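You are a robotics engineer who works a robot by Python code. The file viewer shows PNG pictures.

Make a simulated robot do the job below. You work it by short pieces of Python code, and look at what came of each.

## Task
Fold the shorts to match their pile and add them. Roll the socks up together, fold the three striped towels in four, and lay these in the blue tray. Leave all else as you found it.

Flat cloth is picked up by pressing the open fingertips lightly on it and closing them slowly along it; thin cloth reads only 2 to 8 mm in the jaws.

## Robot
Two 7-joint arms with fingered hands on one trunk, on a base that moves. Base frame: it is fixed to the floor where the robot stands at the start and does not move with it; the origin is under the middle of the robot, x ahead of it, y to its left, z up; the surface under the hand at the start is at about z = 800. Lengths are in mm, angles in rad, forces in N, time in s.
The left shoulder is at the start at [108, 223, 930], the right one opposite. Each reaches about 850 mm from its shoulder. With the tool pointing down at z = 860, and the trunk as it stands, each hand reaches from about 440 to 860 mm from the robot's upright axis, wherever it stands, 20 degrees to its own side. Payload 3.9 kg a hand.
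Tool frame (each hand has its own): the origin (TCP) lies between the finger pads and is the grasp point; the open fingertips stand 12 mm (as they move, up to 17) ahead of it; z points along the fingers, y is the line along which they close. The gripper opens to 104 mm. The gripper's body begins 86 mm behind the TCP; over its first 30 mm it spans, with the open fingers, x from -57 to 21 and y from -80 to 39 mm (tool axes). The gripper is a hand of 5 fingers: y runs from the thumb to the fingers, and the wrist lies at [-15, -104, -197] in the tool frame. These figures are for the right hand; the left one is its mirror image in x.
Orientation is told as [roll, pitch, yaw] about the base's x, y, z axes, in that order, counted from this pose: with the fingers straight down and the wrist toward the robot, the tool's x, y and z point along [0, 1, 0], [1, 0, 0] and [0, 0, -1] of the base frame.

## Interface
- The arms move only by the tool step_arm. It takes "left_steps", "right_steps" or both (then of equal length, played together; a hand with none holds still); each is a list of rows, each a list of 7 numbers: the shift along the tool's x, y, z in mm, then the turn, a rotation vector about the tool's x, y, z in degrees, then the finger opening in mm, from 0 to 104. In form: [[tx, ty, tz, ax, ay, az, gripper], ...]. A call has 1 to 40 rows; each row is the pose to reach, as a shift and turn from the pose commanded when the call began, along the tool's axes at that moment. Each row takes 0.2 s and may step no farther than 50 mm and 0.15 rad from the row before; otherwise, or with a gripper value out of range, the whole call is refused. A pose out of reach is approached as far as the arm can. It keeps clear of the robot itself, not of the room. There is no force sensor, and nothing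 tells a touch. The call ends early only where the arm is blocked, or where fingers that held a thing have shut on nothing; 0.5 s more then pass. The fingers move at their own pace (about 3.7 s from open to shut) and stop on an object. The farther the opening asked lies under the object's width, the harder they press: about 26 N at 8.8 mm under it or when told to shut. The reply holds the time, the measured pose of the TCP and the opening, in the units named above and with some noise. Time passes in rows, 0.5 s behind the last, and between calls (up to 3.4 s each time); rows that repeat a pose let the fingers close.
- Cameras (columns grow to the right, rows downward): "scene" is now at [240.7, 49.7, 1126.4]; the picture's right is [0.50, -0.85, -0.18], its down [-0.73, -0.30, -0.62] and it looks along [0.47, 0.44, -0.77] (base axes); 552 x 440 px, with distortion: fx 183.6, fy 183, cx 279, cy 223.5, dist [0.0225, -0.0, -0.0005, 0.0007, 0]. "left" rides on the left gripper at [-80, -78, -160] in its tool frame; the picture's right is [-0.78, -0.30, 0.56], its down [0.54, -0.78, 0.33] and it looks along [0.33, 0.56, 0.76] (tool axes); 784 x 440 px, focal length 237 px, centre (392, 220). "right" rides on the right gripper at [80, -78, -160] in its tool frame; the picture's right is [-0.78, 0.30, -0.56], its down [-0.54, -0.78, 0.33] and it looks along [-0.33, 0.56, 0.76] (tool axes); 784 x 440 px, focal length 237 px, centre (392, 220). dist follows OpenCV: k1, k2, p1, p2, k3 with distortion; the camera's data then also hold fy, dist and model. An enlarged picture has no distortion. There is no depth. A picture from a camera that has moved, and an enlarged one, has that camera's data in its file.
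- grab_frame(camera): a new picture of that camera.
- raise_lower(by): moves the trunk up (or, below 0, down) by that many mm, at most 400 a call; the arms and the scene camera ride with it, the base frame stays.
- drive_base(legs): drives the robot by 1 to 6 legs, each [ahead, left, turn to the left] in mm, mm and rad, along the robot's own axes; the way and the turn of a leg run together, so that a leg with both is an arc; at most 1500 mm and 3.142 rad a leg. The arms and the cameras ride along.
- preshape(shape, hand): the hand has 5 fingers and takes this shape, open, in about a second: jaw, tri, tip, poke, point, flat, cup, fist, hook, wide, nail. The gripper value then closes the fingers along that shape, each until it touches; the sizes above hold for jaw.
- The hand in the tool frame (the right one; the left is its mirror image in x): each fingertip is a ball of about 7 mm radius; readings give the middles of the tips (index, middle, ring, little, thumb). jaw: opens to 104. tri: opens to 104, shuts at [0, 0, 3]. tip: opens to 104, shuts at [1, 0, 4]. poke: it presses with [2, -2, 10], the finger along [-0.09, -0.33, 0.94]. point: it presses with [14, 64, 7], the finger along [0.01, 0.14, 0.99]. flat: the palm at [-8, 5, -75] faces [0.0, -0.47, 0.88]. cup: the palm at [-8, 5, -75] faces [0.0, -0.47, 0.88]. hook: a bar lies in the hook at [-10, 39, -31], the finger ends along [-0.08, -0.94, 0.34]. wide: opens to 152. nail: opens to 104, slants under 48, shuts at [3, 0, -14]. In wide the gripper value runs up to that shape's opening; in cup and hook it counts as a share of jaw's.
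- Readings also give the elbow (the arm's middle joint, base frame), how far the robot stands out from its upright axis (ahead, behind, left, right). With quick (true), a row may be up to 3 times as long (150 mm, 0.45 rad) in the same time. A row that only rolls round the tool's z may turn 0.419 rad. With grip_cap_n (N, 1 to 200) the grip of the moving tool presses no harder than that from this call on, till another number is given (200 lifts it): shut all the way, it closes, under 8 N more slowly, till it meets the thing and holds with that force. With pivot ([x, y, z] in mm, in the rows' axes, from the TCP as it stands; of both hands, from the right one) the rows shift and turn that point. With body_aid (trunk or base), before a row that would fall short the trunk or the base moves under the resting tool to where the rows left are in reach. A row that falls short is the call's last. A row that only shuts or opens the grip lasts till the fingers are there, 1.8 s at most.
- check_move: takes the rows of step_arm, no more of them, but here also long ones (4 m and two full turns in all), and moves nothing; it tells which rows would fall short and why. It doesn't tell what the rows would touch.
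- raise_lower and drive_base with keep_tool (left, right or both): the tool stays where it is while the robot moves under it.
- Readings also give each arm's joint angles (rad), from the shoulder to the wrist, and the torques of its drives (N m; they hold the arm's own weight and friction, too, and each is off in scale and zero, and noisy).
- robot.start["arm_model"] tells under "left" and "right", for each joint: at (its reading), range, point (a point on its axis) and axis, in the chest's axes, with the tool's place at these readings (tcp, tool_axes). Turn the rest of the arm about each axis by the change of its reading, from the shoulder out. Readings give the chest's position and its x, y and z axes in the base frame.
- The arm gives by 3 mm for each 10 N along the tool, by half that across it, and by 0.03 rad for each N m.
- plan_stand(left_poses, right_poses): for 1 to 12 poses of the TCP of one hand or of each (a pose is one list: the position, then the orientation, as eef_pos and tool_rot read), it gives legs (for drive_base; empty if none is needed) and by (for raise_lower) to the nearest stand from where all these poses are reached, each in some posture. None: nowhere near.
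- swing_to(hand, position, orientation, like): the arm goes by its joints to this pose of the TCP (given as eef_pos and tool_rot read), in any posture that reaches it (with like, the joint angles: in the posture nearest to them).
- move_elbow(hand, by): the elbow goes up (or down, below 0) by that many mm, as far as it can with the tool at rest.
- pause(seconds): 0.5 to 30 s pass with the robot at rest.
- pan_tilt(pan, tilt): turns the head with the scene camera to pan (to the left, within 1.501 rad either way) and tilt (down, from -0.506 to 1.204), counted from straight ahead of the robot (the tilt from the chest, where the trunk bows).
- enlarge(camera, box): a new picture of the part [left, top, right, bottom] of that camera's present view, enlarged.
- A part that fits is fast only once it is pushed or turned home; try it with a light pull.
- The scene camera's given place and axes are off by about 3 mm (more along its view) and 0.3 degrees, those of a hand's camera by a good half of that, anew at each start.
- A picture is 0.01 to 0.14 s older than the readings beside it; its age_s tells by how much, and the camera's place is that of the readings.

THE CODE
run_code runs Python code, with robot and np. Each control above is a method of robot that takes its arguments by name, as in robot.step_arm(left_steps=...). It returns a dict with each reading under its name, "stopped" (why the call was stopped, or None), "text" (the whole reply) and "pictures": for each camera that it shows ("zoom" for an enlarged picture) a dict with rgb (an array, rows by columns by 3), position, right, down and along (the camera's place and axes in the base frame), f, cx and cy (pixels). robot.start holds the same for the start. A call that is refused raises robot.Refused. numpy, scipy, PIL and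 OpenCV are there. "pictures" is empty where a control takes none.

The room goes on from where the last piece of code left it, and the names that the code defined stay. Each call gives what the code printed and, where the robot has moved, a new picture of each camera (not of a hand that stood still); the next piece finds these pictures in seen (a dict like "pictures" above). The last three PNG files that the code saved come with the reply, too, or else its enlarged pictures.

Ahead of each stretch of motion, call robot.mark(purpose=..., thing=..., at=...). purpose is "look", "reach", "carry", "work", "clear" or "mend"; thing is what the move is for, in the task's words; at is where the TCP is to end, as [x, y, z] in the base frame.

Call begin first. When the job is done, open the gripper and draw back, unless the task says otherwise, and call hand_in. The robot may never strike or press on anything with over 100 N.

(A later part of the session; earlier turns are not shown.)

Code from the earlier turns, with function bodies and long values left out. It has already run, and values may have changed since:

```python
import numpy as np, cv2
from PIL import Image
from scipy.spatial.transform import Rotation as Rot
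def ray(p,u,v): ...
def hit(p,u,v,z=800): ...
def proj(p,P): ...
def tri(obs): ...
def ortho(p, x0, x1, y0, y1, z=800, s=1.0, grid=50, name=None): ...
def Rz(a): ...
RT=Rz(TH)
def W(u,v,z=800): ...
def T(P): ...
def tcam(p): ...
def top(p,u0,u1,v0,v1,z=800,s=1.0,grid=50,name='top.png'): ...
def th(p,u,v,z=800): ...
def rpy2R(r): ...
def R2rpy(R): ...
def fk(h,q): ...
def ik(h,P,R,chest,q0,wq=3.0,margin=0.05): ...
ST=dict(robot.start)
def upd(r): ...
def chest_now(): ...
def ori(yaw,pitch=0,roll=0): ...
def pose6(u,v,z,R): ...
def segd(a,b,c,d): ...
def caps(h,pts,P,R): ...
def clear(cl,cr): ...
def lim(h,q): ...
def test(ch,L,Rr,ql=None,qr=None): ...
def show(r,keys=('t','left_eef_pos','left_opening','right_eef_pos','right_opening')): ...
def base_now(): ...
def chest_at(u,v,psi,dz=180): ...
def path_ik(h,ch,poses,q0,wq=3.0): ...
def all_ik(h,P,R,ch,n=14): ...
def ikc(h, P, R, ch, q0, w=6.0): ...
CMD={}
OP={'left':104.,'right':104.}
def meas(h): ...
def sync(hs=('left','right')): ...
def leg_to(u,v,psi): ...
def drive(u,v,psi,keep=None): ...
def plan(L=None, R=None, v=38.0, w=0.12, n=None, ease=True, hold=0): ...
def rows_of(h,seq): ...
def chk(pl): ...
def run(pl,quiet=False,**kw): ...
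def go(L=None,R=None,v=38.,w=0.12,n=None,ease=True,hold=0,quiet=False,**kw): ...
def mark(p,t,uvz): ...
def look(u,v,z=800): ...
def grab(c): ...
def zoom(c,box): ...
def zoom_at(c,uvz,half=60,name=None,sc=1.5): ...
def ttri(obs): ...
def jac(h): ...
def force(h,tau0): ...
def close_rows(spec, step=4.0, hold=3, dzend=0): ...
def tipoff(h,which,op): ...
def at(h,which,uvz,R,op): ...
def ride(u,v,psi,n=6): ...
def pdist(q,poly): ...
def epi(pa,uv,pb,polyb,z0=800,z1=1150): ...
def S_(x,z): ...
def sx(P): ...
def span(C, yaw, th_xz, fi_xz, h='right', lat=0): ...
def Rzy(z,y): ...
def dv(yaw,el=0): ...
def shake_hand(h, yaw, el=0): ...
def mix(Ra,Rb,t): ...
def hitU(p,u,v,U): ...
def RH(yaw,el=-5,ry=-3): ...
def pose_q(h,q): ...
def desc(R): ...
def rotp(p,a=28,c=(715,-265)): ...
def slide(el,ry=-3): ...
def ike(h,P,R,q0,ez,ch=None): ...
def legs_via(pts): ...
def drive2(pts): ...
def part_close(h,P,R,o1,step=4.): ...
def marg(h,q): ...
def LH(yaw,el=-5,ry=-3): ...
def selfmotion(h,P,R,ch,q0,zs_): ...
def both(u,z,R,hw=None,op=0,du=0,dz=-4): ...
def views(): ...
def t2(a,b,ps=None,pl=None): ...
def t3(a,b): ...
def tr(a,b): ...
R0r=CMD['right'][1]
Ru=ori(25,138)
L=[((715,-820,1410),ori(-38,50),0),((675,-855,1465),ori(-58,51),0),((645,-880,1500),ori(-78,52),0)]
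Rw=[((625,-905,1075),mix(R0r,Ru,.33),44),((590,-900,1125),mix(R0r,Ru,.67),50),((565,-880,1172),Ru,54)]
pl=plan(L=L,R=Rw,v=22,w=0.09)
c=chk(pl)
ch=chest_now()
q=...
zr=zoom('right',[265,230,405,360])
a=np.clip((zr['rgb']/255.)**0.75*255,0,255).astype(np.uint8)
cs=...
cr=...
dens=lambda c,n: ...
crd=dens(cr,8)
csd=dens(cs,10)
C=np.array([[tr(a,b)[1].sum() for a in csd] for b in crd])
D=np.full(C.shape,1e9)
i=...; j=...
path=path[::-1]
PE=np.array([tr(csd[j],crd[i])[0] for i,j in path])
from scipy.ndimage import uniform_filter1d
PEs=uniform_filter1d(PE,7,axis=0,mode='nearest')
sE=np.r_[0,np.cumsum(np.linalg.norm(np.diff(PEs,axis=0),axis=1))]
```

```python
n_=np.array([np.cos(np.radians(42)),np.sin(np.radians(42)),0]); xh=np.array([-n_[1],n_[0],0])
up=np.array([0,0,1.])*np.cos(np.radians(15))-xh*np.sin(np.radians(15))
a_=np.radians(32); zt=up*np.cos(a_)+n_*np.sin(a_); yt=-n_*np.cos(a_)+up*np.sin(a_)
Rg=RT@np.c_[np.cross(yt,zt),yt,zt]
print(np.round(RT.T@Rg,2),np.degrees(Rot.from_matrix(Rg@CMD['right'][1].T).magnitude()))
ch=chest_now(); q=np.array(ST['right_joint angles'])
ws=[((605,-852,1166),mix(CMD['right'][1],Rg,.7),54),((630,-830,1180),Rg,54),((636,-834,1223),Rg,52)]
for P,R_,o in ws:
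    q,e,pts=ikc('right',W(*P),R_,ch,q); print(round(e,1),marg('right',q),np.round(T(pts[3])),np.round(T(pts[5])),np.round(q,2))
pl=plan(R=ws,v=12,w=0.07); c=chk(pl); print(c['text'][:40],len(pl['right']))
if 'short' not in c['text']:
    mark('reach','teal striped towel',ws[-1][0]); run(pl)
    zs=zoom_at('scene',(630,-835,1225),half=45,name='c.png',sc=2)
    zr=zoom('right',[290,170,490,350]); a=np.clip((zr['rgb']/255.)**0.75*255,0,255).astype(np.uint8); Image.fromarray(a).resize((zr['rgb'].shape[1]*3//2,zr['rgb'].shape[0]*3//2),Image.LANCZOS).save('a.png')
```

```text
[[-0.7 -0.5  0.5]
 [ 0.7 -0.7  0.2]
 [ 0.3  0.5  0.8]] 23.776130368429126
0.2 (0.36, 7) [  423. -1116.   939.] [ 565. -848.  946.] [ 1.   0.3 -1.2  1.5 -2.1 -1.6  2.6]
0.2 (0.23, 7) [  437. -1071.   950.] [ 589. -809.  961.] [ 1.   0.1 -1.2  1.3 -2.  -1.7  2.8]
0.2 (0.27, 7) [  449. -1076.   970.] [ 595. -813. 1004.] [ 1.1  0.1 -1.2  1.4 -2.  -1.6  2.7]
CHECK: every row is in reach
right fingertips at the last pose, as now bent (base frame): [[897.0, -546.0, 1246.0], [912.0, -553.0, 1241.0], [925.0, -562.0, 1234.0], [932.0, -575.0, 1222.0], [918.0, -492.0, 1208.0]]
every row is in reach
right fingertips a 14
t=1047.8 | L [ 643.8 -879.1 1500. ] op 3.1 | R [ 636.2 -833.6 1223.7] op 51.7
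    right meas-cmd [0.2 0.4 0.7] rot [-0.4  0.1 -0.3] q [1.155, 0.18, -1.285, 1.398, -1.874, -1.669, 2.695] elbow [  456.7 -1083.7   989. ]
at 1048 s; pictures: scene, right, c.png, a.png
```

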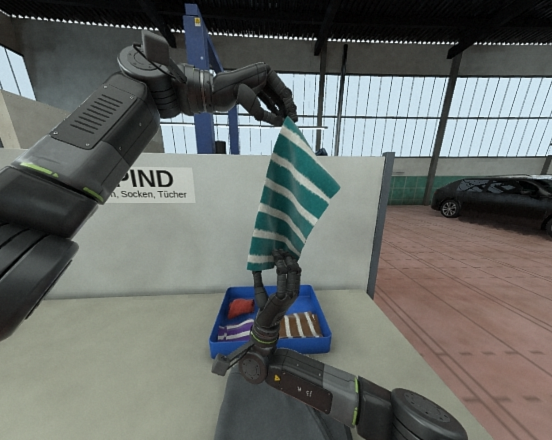

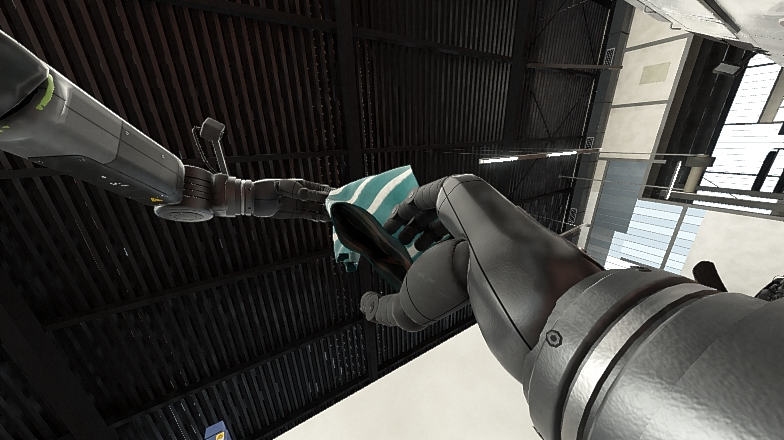

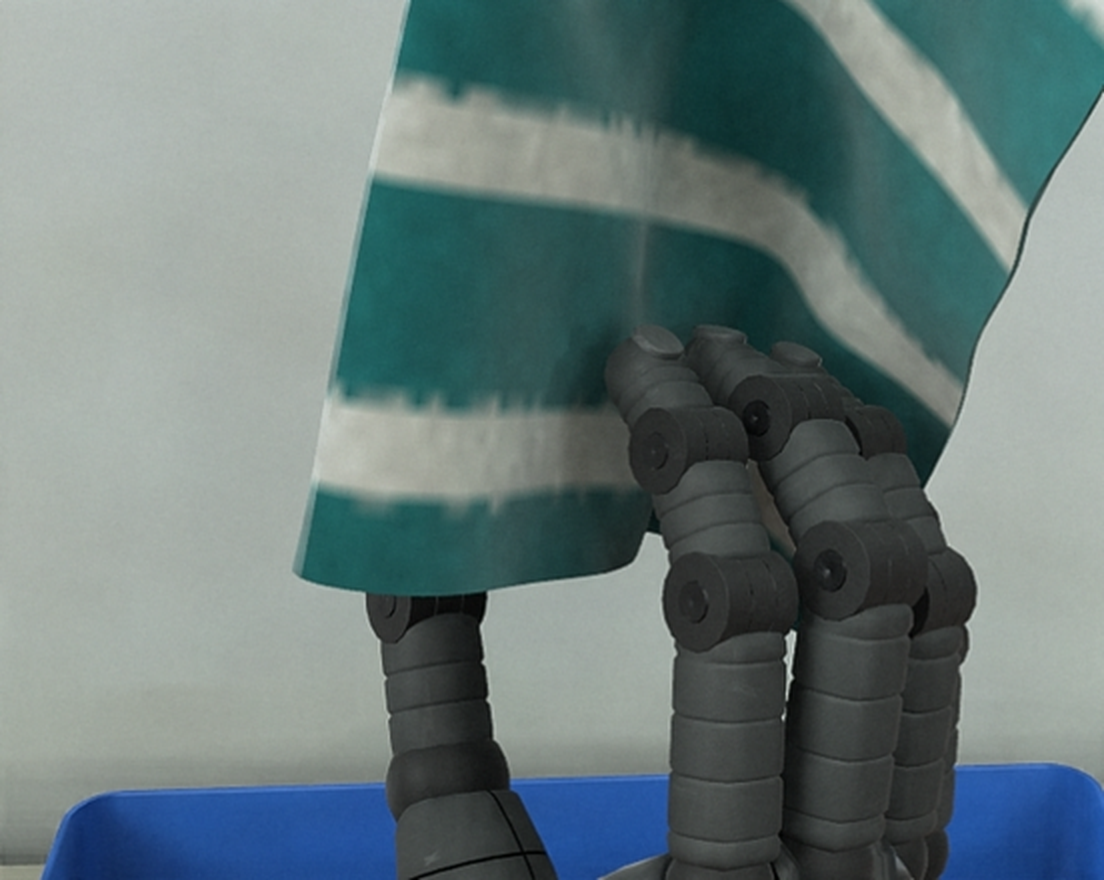

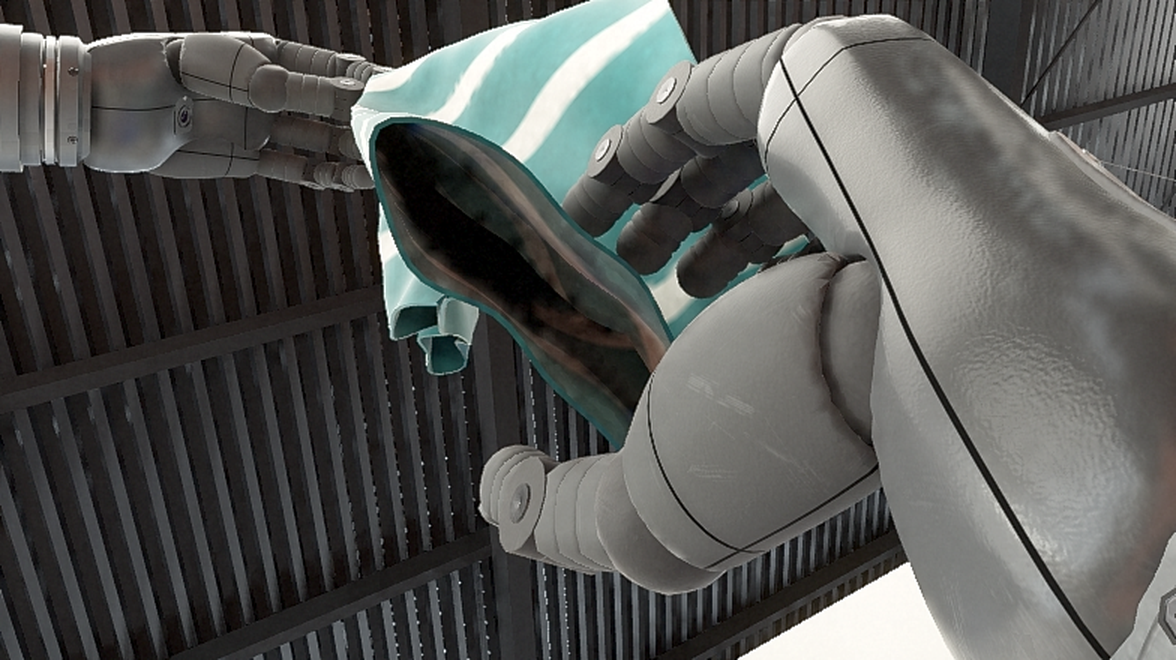

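```python
import linecache
ps={c:grab(c) for c in('scene','left','right')}
Image.fromarray(ps['scene']['rgb']).resize((1104,880),Image.LANCZOS).save('a.png')
Image.fromarray(ps['right']['rgb']).resize((1176,660),Image.LANCZOS).save('b.png')
zoom_at('scene',(636,-834,1250),half=90,name='c.png',sc=2)
for h in('left','right'): print(h,T(meas(h)[0]),ST[h+'_joint angles'],T(ST[h+'_elbow']),OP[h]); print(np.round(RT.T@meas(h)[1],2))
print(base_now()); print(list(ST.keys()))
```

```text
left [ 643.8 -879.1 1500. ] [2.166, 0.086, -0.794, 0.581, 2.152, -1.161, -0.571] [ 423.5 -584.8 1313. ] 0.0
[[ 1.   0.1  0.2]
 [ 0.2 -0.6 -0.8]
 [ 0.   0.8 -0.6]]
right [ 636.2 -833.6 1223.7] [1.155, 0.18, -1.285, 1.398, -1.874, -1.669, 2.695] [  456.7 -1083.7   989. ] 52.0
[[-0.6 -0.5  0.6]
 [ 0.7 -0.7  0.2]
 [ 0.3  0.5  0.8]]
(np.float64(125.36047920222289), np.float64(-834.0637147449761), np.float64(2.121905856783166))
['stopped', 'text', 't', 'left_eef_pos', 'left_tool_rot', 'left_opening', 'left_shape', 'left_fingertips', 'left_joint angles', 'left_joint torques', 'left_elbow', 'right_eef_pos', 'right_tool_rot', 'right_opening', 'right_shape', 'right_fingertips', 'right_joint angles', 'right_joint torques', 'right_elbow', 'trunk travel left (down, up)', 'robot x, y, heading', 'stands out', 'chest position', 'chest axes', 'head pan, tilt', 'pictures', 'arm_model', "left joints allow a turn about the tool's z of", "right joints allow a turn about the tool's z of", 'left hand out of reach, approached as far as the arm can', 'right hand out of reach, approached as far as the arm can', 'stopped in row 5 (left hand)', 'stopped in row 3 (left hand)']
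at 1048 s; pictures: a.png, b.png, c.png
```

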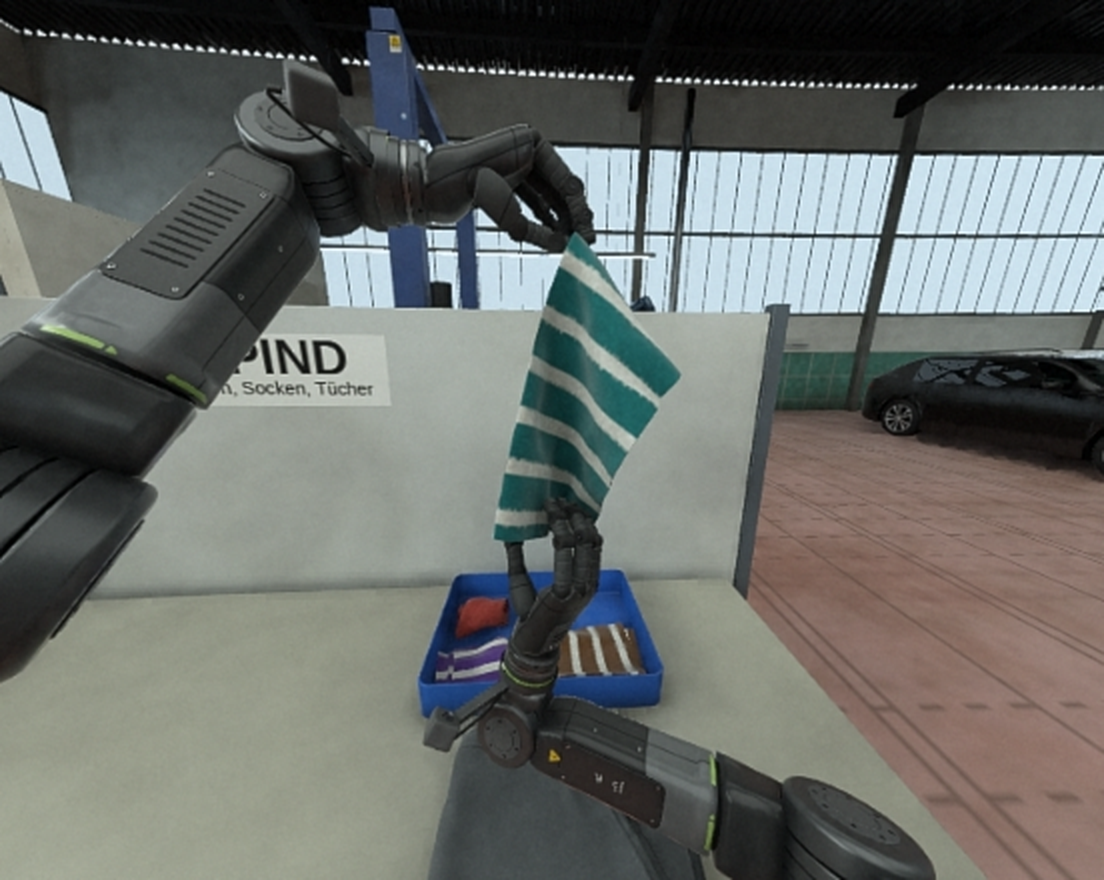

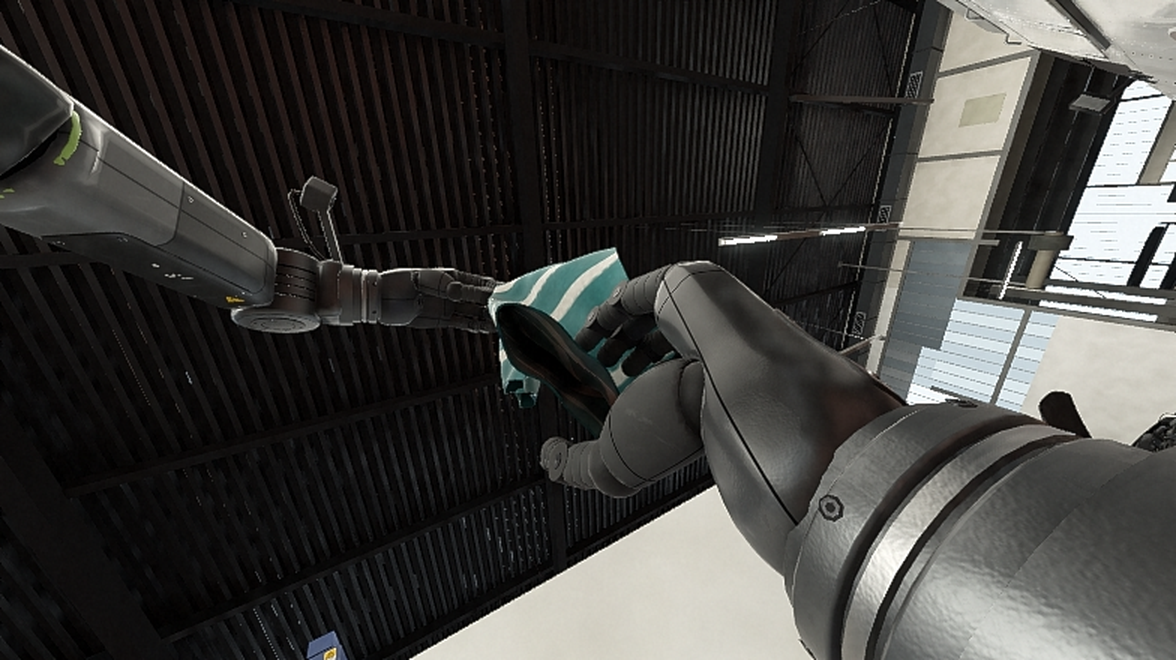

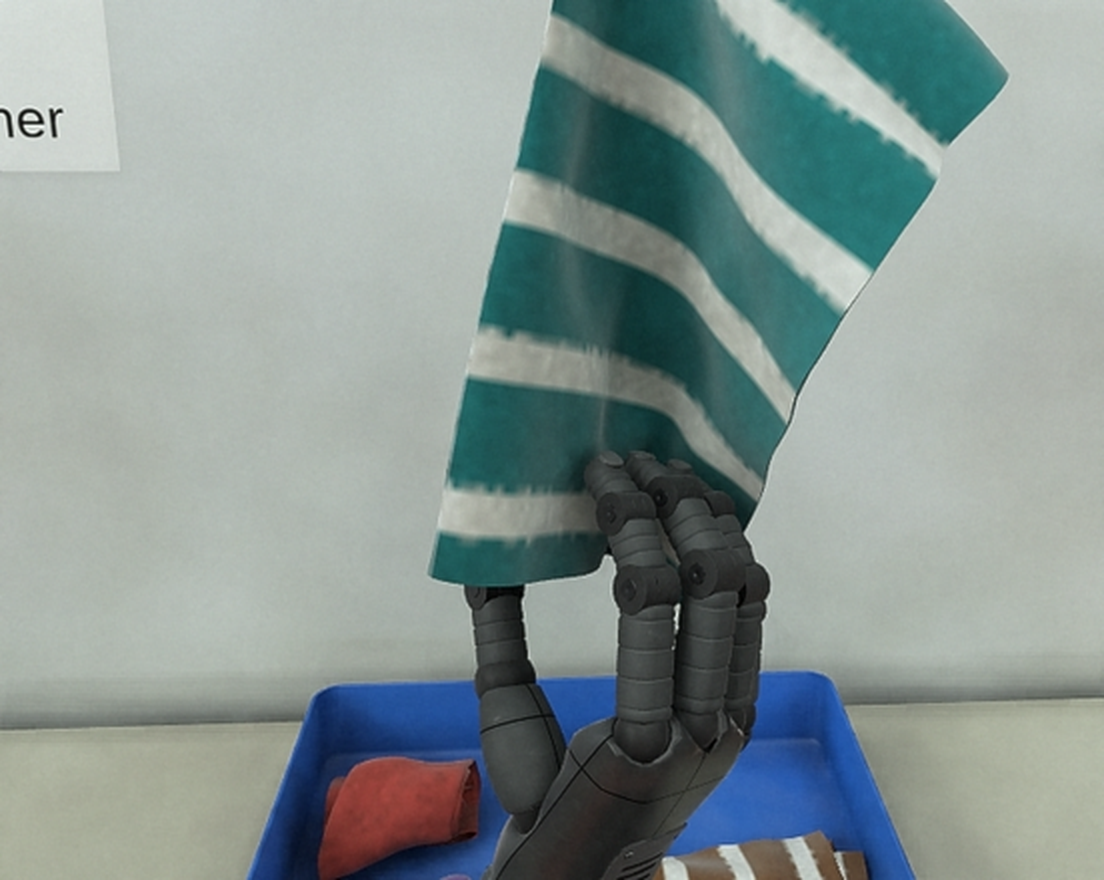

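```python
P=tuple(T(CMD['right'][0])); print(P, np.round(RT.T@Rg,2))
mark('reach','teal striped towel',P)
r=run(close_rows({'right':(P,P,CMD['right'][1])},step=5,hold=3),grip_cap_n=14)
zoom_at('scene',(636,-834,1250),half=90,name='c.png',sc=2)
zoom_at('right',(636,-834,1223),half=130,name='b.png',sc=1.5)
```

```text
(np.float64(635.9999999999998), np.float64(-834.0), np.float64(1223.0)) [[-0.7 -0.5  0.5]
 [ 0.7 -0.7  0.2]
 [ 0.3  0.5  0.8]]
t=1051.9 | L [ 643.7 -879.1 1500. ] op 3.4 | R [ 636.1 -833.5 1223.6] op 10.7
    right meas-cmd [0.1 0.5 0.6] rot [-0.3  0.1 -0.3] q [1.155, 0.18, -1.285, 1.398, -1.876, -1.669, 2.697] elbow [  456.7 -1083.7   989. ]
at 1052 s; pictures: scene, right, c.png, b.png
```

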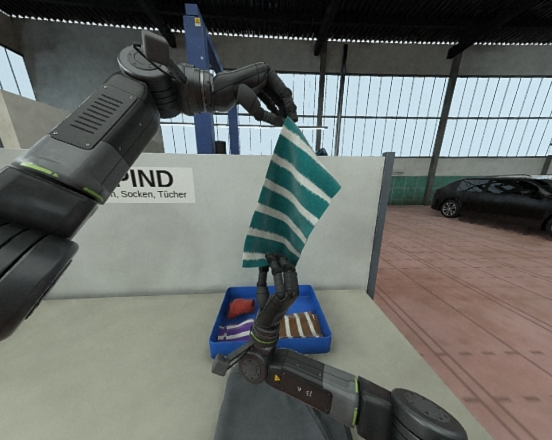

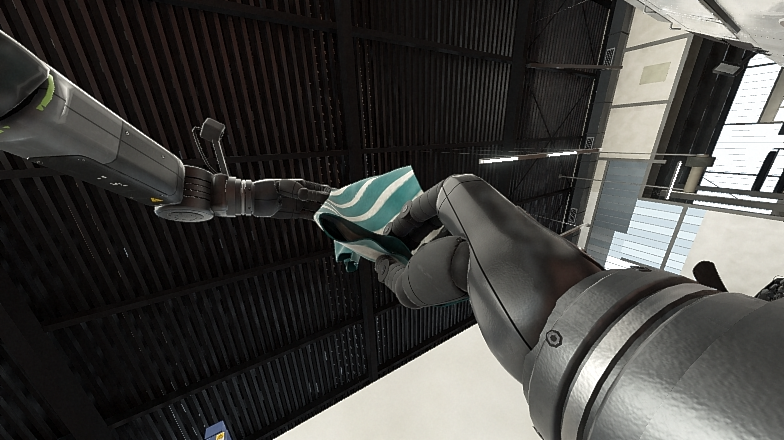

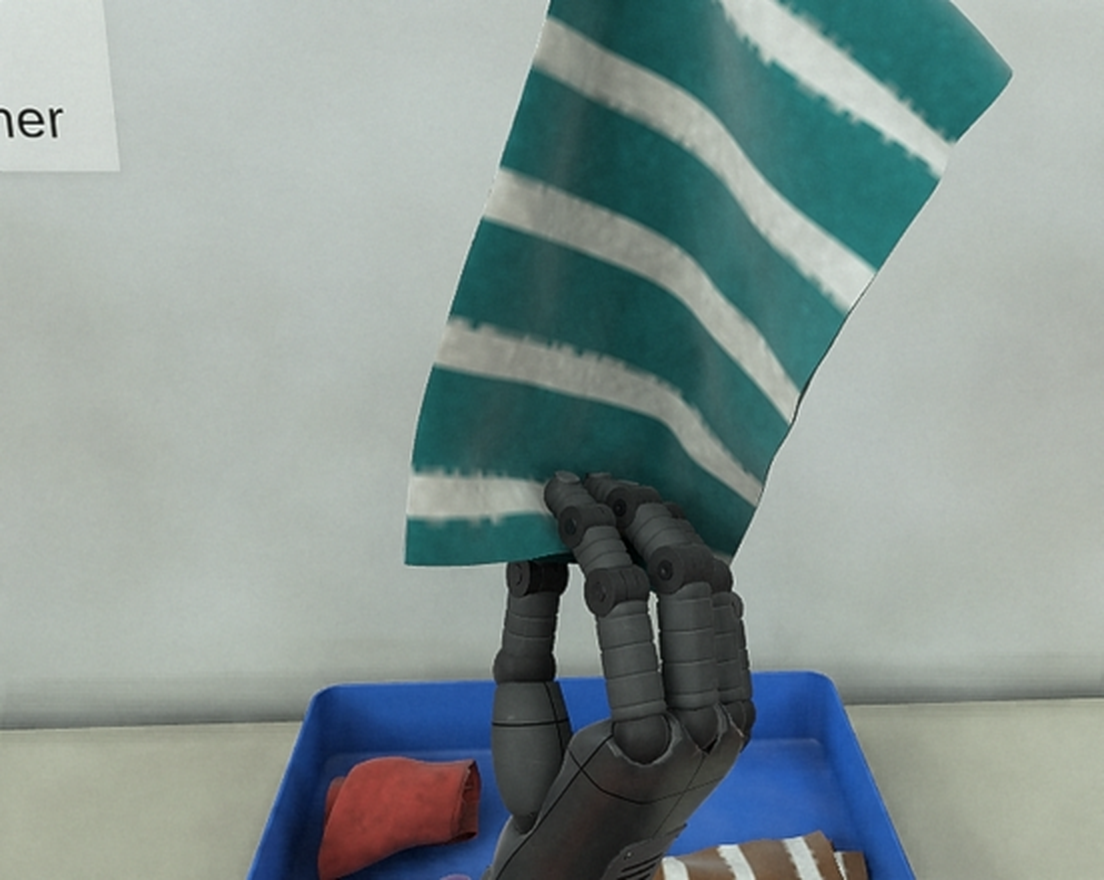

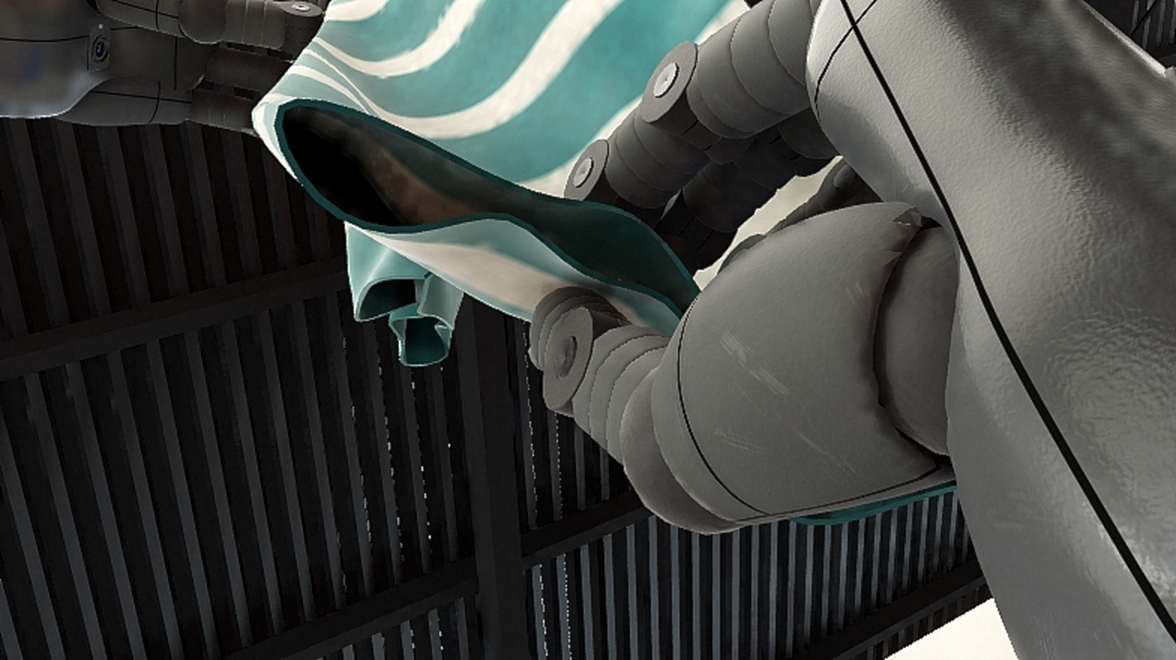

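```python
print(r['text'])
x=robot.grab_frame(camera='right'); print(x['text'][:800])
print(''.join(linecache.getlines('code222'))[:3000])
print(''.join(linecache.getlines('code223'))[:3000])
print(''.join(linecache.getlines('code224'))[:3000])
```

```text
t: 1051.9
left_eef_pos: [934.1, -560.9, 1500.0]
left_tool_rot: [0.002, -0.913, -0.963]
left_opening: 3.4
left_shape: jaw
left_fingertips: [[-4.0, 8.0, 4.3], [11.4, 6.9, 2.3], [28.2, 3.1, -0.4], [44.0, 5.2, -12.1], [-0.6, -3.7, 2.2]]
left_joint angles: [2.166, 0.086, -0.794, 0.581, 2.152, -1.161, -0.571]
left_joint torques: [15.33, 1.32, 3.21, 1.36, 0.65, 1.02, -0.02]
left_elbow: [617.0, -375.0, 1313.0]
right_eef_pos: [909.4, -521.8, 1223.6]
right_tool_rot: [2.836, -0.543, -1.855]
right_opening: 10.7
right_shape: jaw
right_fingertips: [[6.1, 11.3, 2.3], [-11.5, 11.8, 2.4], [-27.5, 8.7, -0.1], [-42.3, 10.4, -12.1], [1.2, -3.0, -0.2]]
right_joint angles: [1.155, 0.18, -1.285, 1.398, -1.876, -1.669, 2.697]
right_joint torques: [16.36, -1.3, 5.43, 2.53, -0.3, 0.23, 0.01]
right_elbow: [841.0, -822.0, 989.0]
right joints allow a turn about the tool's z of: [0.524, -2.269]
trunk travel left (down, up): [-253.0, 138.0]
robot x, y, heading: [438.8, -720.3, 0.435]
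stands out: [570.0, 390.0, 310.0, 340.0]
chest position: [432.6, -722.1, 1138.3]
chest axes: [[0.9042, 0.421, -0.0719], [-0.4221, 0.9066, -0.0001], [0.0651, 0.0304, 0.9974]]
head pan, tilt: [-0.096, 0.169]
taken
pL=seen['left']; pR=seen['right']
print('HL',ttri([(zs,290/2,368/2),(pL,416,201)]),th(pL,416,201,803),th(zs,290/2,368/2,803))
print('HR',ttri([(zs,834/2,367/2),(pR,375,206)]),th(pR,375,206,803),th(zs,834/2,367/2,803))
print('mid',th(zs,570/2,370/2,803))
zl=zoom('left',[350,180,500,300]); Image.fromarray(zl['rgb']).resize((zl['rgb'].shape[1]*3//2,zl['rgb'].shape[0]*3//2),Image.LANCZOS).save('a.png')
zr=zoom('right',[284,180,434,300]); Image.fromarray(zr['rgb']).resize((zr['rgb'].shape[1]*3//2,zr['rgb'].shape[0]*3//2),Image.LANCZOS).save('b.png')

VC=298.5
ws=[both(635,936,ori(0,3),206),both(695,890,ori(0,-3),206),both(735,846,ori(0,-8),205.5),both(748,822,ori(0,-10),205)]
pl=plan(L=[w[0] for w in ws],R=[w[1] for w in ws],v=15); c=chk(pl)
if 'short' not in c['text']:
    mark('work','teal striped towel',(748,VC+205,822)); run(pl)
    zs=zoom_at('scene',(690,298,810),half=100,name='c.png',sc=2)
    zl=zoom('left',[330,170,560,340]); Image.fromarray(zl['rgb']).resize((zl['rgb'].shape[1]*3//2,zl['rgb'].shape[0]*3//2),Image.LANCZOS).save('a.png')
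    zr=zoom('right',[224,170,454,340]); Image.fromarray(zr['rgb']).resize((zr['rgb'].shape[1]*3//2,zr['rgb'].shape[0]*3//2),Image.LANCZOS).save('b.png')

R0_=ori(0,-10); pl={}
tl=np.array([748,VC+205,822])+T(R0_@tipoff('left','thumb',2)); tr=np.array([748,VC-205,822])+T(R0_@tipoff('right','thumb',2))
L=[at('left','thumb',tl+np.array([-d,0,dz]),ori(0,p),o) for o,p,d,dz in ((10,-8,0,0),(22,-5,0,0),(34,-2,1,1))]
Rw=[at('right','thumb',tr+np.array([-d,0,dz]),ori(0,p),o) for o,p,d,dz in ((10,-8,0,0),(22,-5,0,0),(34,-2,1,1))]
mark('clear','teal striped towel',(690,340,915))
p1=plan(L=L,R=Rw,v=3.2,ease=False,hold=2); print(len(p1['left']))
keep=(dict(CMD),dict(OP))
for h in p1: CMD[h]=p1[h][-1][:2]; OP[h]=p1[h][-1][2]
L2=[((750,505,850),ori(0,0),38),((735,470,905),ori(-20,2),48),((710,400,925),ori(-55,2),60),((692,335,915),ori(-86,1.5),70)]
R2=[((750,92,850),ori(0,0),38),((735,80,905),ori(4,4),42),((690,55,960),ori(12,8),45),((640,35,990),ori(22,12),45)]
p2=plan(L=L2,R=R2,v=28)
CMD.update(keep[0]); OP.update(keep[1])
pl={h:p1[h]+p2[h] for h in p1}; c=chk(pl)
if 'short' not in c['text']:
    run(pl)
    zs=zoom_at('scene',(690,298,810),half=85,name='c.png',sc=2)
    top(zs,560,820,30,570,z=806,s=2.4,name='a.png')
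at 1052 s; pictures: none, as the robot has not moved
```

```python
RL=ori(-78,52)
Rw=[((636,-850,1262),ori(43,128,10)),((642,-880,1320),ori(45,98,4)),((652,-900,1368),ori(48,68,0)),((660,-905,1385),ori(52,42,0))]
Lw=[((676,-810,1505),RL),((725,-720,1460),RL),((748,-700,1340),RL),((728,-750,1200),RL)]
print(np.round(RT.T@Rg,2)); print(np.round(RT.T@ori(42,148,15),2)); print(np.round(RT.T@ori(42,148,-15),2))
for a,b in zip(Rw,Lw): print(np.linalg.norm(np.array(a[0])-np.array(b[0])))
ch=chest_now()
for h,ws in(('right',Rw),('left',Lw)):
    q=np.array(ST[h+'_joint angles'])
    for p,R in ws:
        q,e,pts=ikc(h,W(*p),R,ch,q); print(h,p,np.round(q,2),round(e,1),marg(h,q),T(pts[3]))
pl=plan(L=Lw,R=Rw,v=30,w=0.11); print(len(pl['left'])); c=chk(pl)
```

```text
[[-0.7 -0.5  0.5]
 [ 0.7 -0.7  0.2]
 [ 0.3  0.5  0.8]]
[[-0.8 -0.6  0.2]
 [ 0.6 -0.6  0.5]
 [-0.2  0.5  0.8]]
[[-0.5 -0.6  0.6]
 [ 0.8 -0.6  0.1]
 [ 0.2  0.5  0.8]]
249.49749497740453
228.23014700078517
223.60679774997897
250.74688432760237
right (636, -850, 1262) [ 1.4  0.6 -1.5  1.6 -1.8 -1.3  2.9] 0.2 (0.08, 7) [  451.8 -1205.9  1075. ]
right (642, -880, 1320) [ 1.   0.5 -0.5  2.  -0.1 -0.1  1.1] 0.1 (0.51, 4) [  412.5 -1197.    970.6]
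right (652, -900, 1368) [ 1.5  0.7 -0.7  1.9  1.1 -0.6  0.4] 0.0 (0.65, 4) [  424.4 -1258.4  1121.2]
right (660, -905, 1385) [ 1.9  0.6 -0.8  1.4  1.6 -1.1  0.1] 0.0 (0.87, 6) [  437.6 -1222.1  1215.8]
left (676, -810, 1505) [ 2.2  0.  -0.2  0.2  1.6 -1.4 -0.8] 9.3 (0.14, 4) [ 406.4 -599.9 1339.1]
left (725, -720, 1460) [ 2.2  0.1 -0.1  0.1  1.5 -1.5 -0.9] 26.4 (0.11, 4) [ 419.5 -556.2 1313.4]
left (748, -700, 1340) [ 1.9  0.2 -0.2  0.3  1.7 -1.6 -1. ] 1.6 (0.25, 4) [ 451.4 -538.3 1240. ]
left (728, -750, 1200) [ 1.4  0.3 -0.4  1.1  1.9 -1.3 -0.9] 0.0 (0.7, 6) [ 451.  -505.7 1064. ]
24
CHECK: left hand would fall short: row 5, 6, 7, 8, 9, 10, 11, 12, 13, 14, 15, 16, 17 (row 5: the arm is stretched; short by 12.0 mm and 0.0 rad; another posture of the arm reaches the last pose; with body_aid the robot looks for a place from which the rows are in reach)
left fingertips at the last pose, as now bent (base frame): [[963.0, -418.0, 1204.0], [976.0, -407.0, 1204.0], [987.0, -394.0, 1203.0], [995.0, -379.0, 1212.0], [962.0, -407.0, 1196.0]]
right fingertips at the last pose, as now bent (base frame): [[955.0, -566.0, 1391.0], [971.0, -570.0, 1392.0], [987.0, -579.0, 1392.0], [999.0, -590.0, 1402.0], [956.0, -580.0, 1384.0]]
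at 1052 s; pictures: scene
```

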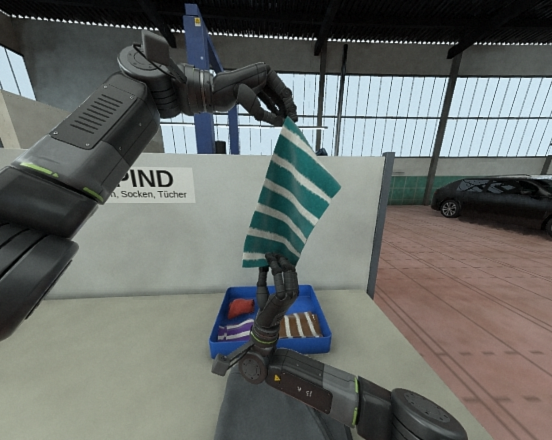

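```python
Rw=[((630,-852,1260),ori(50,128,-12)),((634,-885,1318),ori(52,98,-5)),((642,-905,1368),ori(55,68,0)),((650,-910,1385),ori(60,42,0))]
Lw=[((660,-805,1495),ori(-74,56)),((690,-712,1450),ori(-66,60)),((705,-685,1335),ori(-62,58)),((695,-745,1200),ori(-62,52))]
for a,b in zip(Rw,Lw): print(np.linalg.norm(np.array(a[0])-np.array(b[0])))
pl=plan(L=Lw,R=Rw,v=28,w=0.10); print(len(pl['left'])); c=chk(pl)
d=[np.linalg.norm(a[0]-b[0]) for a,b in zip(pl['left'],pl['right'])]; print(np.round(d))
if 'short' not in c['text']:
    mark('carry','teal striped towel',(650,-910,1385)); r=run(pl)
    zoom_at('scene',(670,-830,1250),half=130,name='c.png',sc=2)
```

```text
241.52432589699944
224.69757453074567
231.2098613813866
251.94245374688245
24
CHECK: every row is in reach
left fingertips at the last pose, as now bent (base frame): [[934.0, -425.0, 1204.0], [943.0, -412.0, 1204.0], [950.0, -396.0, 1203.0], [953.0, -379.0, 1212.0], [930.0, -416.0, 1196.0]]
right fingertips at the last pose, as now bent (base frame): [[946.0, -575.0, 1391.0], [963.0, -577.0, 1392.0], [979.0, -583.0, 1392.0], [993.0, -592.0, 1402.0], [949.0, -588.0, 1384.0]]
[276. 266. 256. 248. 241. 236. 231. 228. 227. 226. 225. 223. 220. 220. 221. 225. 230. 234. 237. 239. 242. 245. 249. 252.]
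t=1057.2 | L [ 696.5 -743.2 1200.5] op 3.4 | R [ 649.4 -908.8 1385.6] op 7.6
    left meas-cmd [1.5 1.8 0.5] rot [ 0.2 -0.3  0.1] q [1.396, 0.728, -0.85, 1.576, 2.028, -0.677, -0.562] elbow [ 390.2 -392.9 1087. ]
    right meas-cmd [-0.6  1.2  0.6] rot [-0.3 -0.1  0.1] q [2.559, 0.74, -1.925, 1.375, -0.393, 0.707, 2.602] elbow [  333.2 -1256.3  1333. ]
at 1059 s; pictures: scene, right, left, c.png
```

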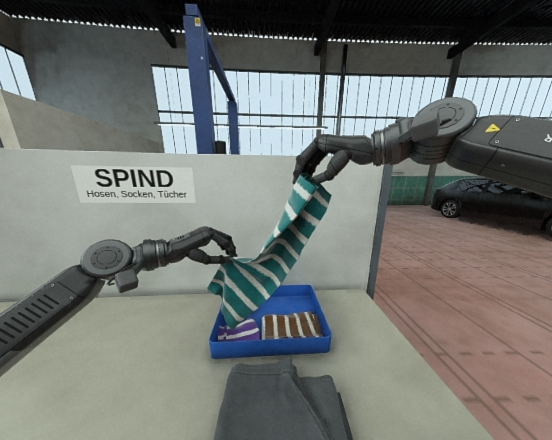

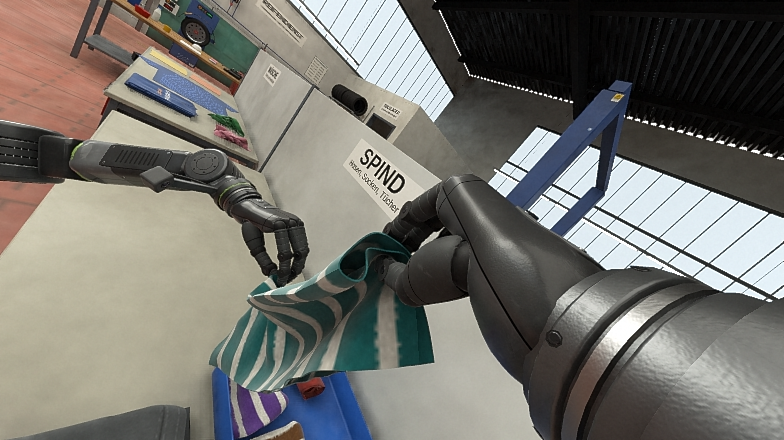

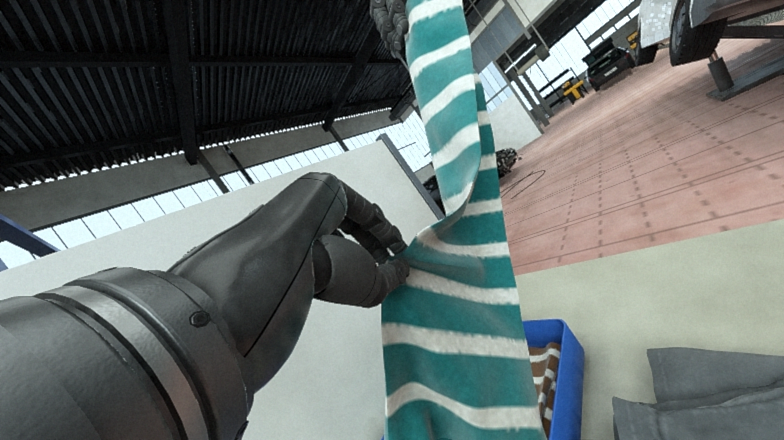

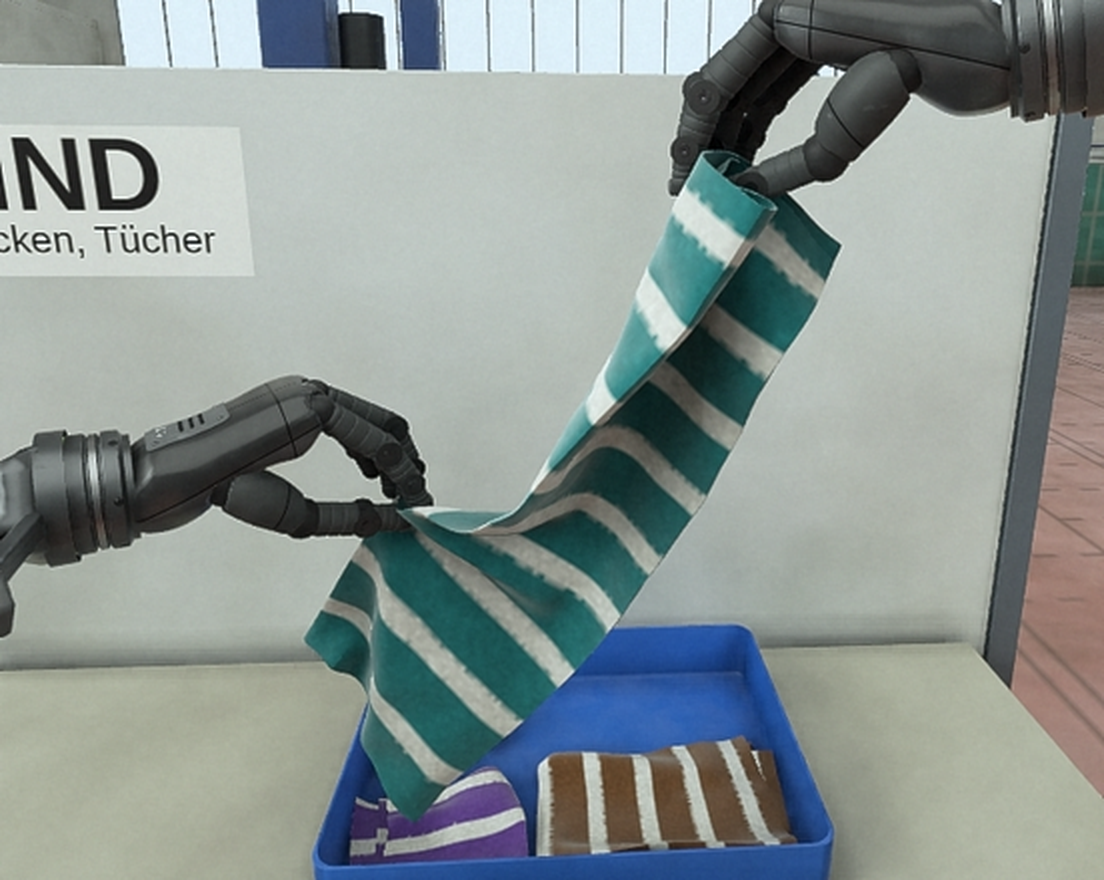

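```python
mark('clear','teal striped towel',(600,-600,1130))
pl=plan(L=[((692,-765,1180),ori(-62,46),14),((690,-768,1170),ori(-62,42),40),((650,-680,1150),ori(-55,35),46),((600,-600,1130),ori(-45,25),50)],v=16); print(len(pl['left'])); c=chk(pl)
if 'short' not in c['text']:
    r=run(pl)
    zoom_at('scene',(650,-900,1170),half=130,name='c.png',sc=2)
    zoom_at('right',(650,-910,1300),half=200,name='b.png',sc=1.5)
```

```text
18
CHECK: every row is in reach
left fingertips at the last pose, as now bent (base frame): [[794.0, -327.0, 1131.0], [798.0, -311.0, 1131.0], [800.0, -294.0, 1132.0], [803.0, -279.0, 1144.0], [785.0, -318.0, 1127.0]]
t=1064.6 | L [ 602.7 -598.7 1130.9] op 48.7 | R [ 649.5 -908.4 1385.6] op 7.3
    left meas-cmd [2.7 1.3 0.9] rot [ 0.3 -0.3 -0.1] q [1.557, 1.223, -1.033, 1.937, 1.808, -0.925, -0.101] elbow [ 264.6 -302.1 1136. ]
at 1068 s; pictures: scene, left, c.png, b.png
```

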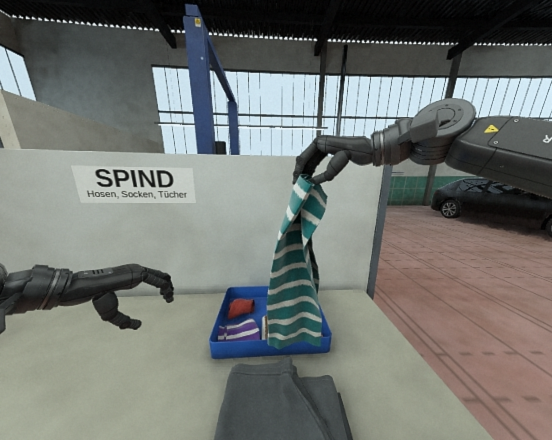

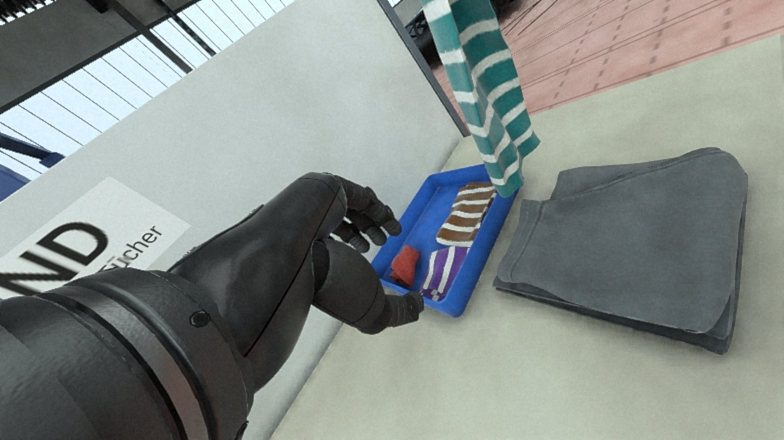

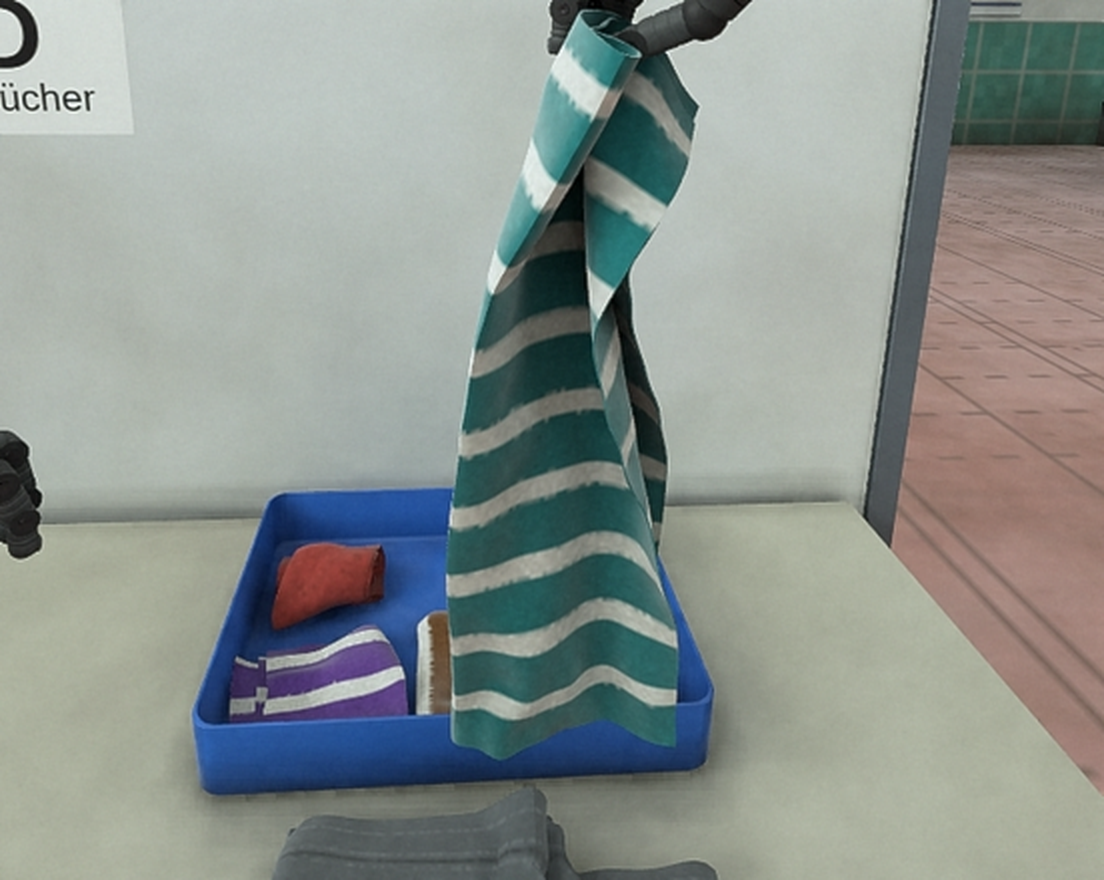

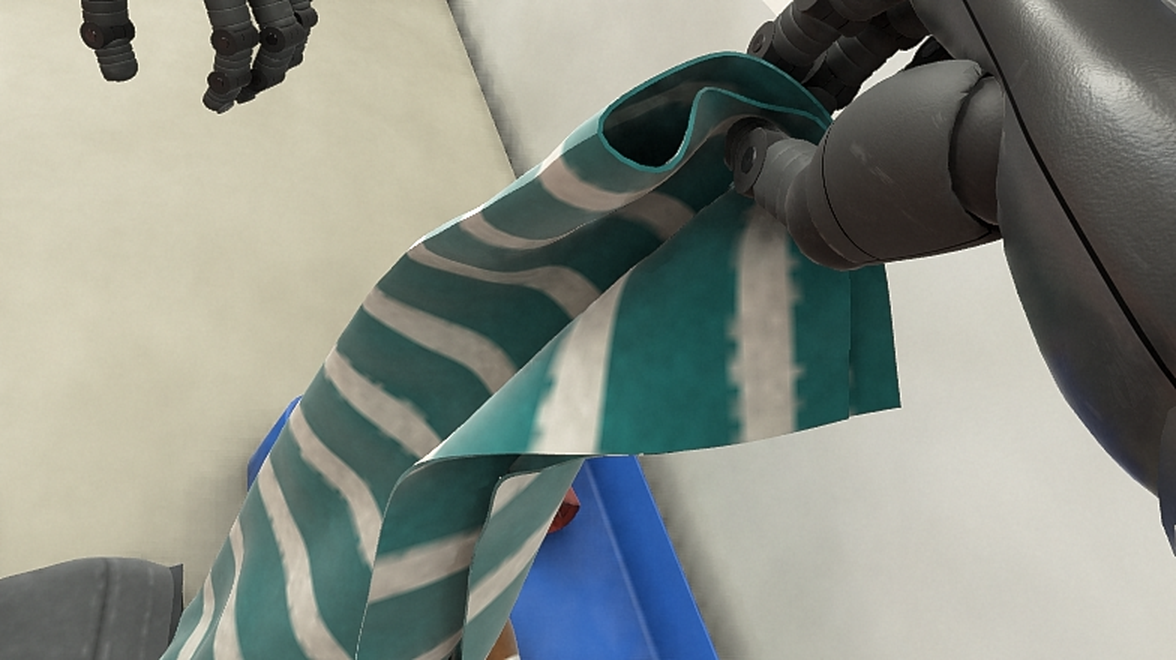

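```python
zl=zoom('left',[380,0,600,220]); Image.fromarray(zl['rgb']).resize((zl['rgb'].shape[1]*2,zl['rgb'].shape[0]*2),Image.LANCZOS).save('a.png')
pr=grab('right'); Image.fromarray(pr['rgb']).resize((1176,660),Image.LANCZOS).save('b.png')
zs=zoom('scene',[230,250,360,360]); Image.fromarray(zs['rgb']).resize((zs['rgb'].shape[1]*2,zs['rgb'].shape[0]*2),Image.LANCZOS).save('c.png')
print(zl['rgb'].shape,zs['rgb'].shape)
```

```text
(440, 784, 3) (443, 552, 3)
at 1071 s; pictures: a.png, b.png, c.png
```

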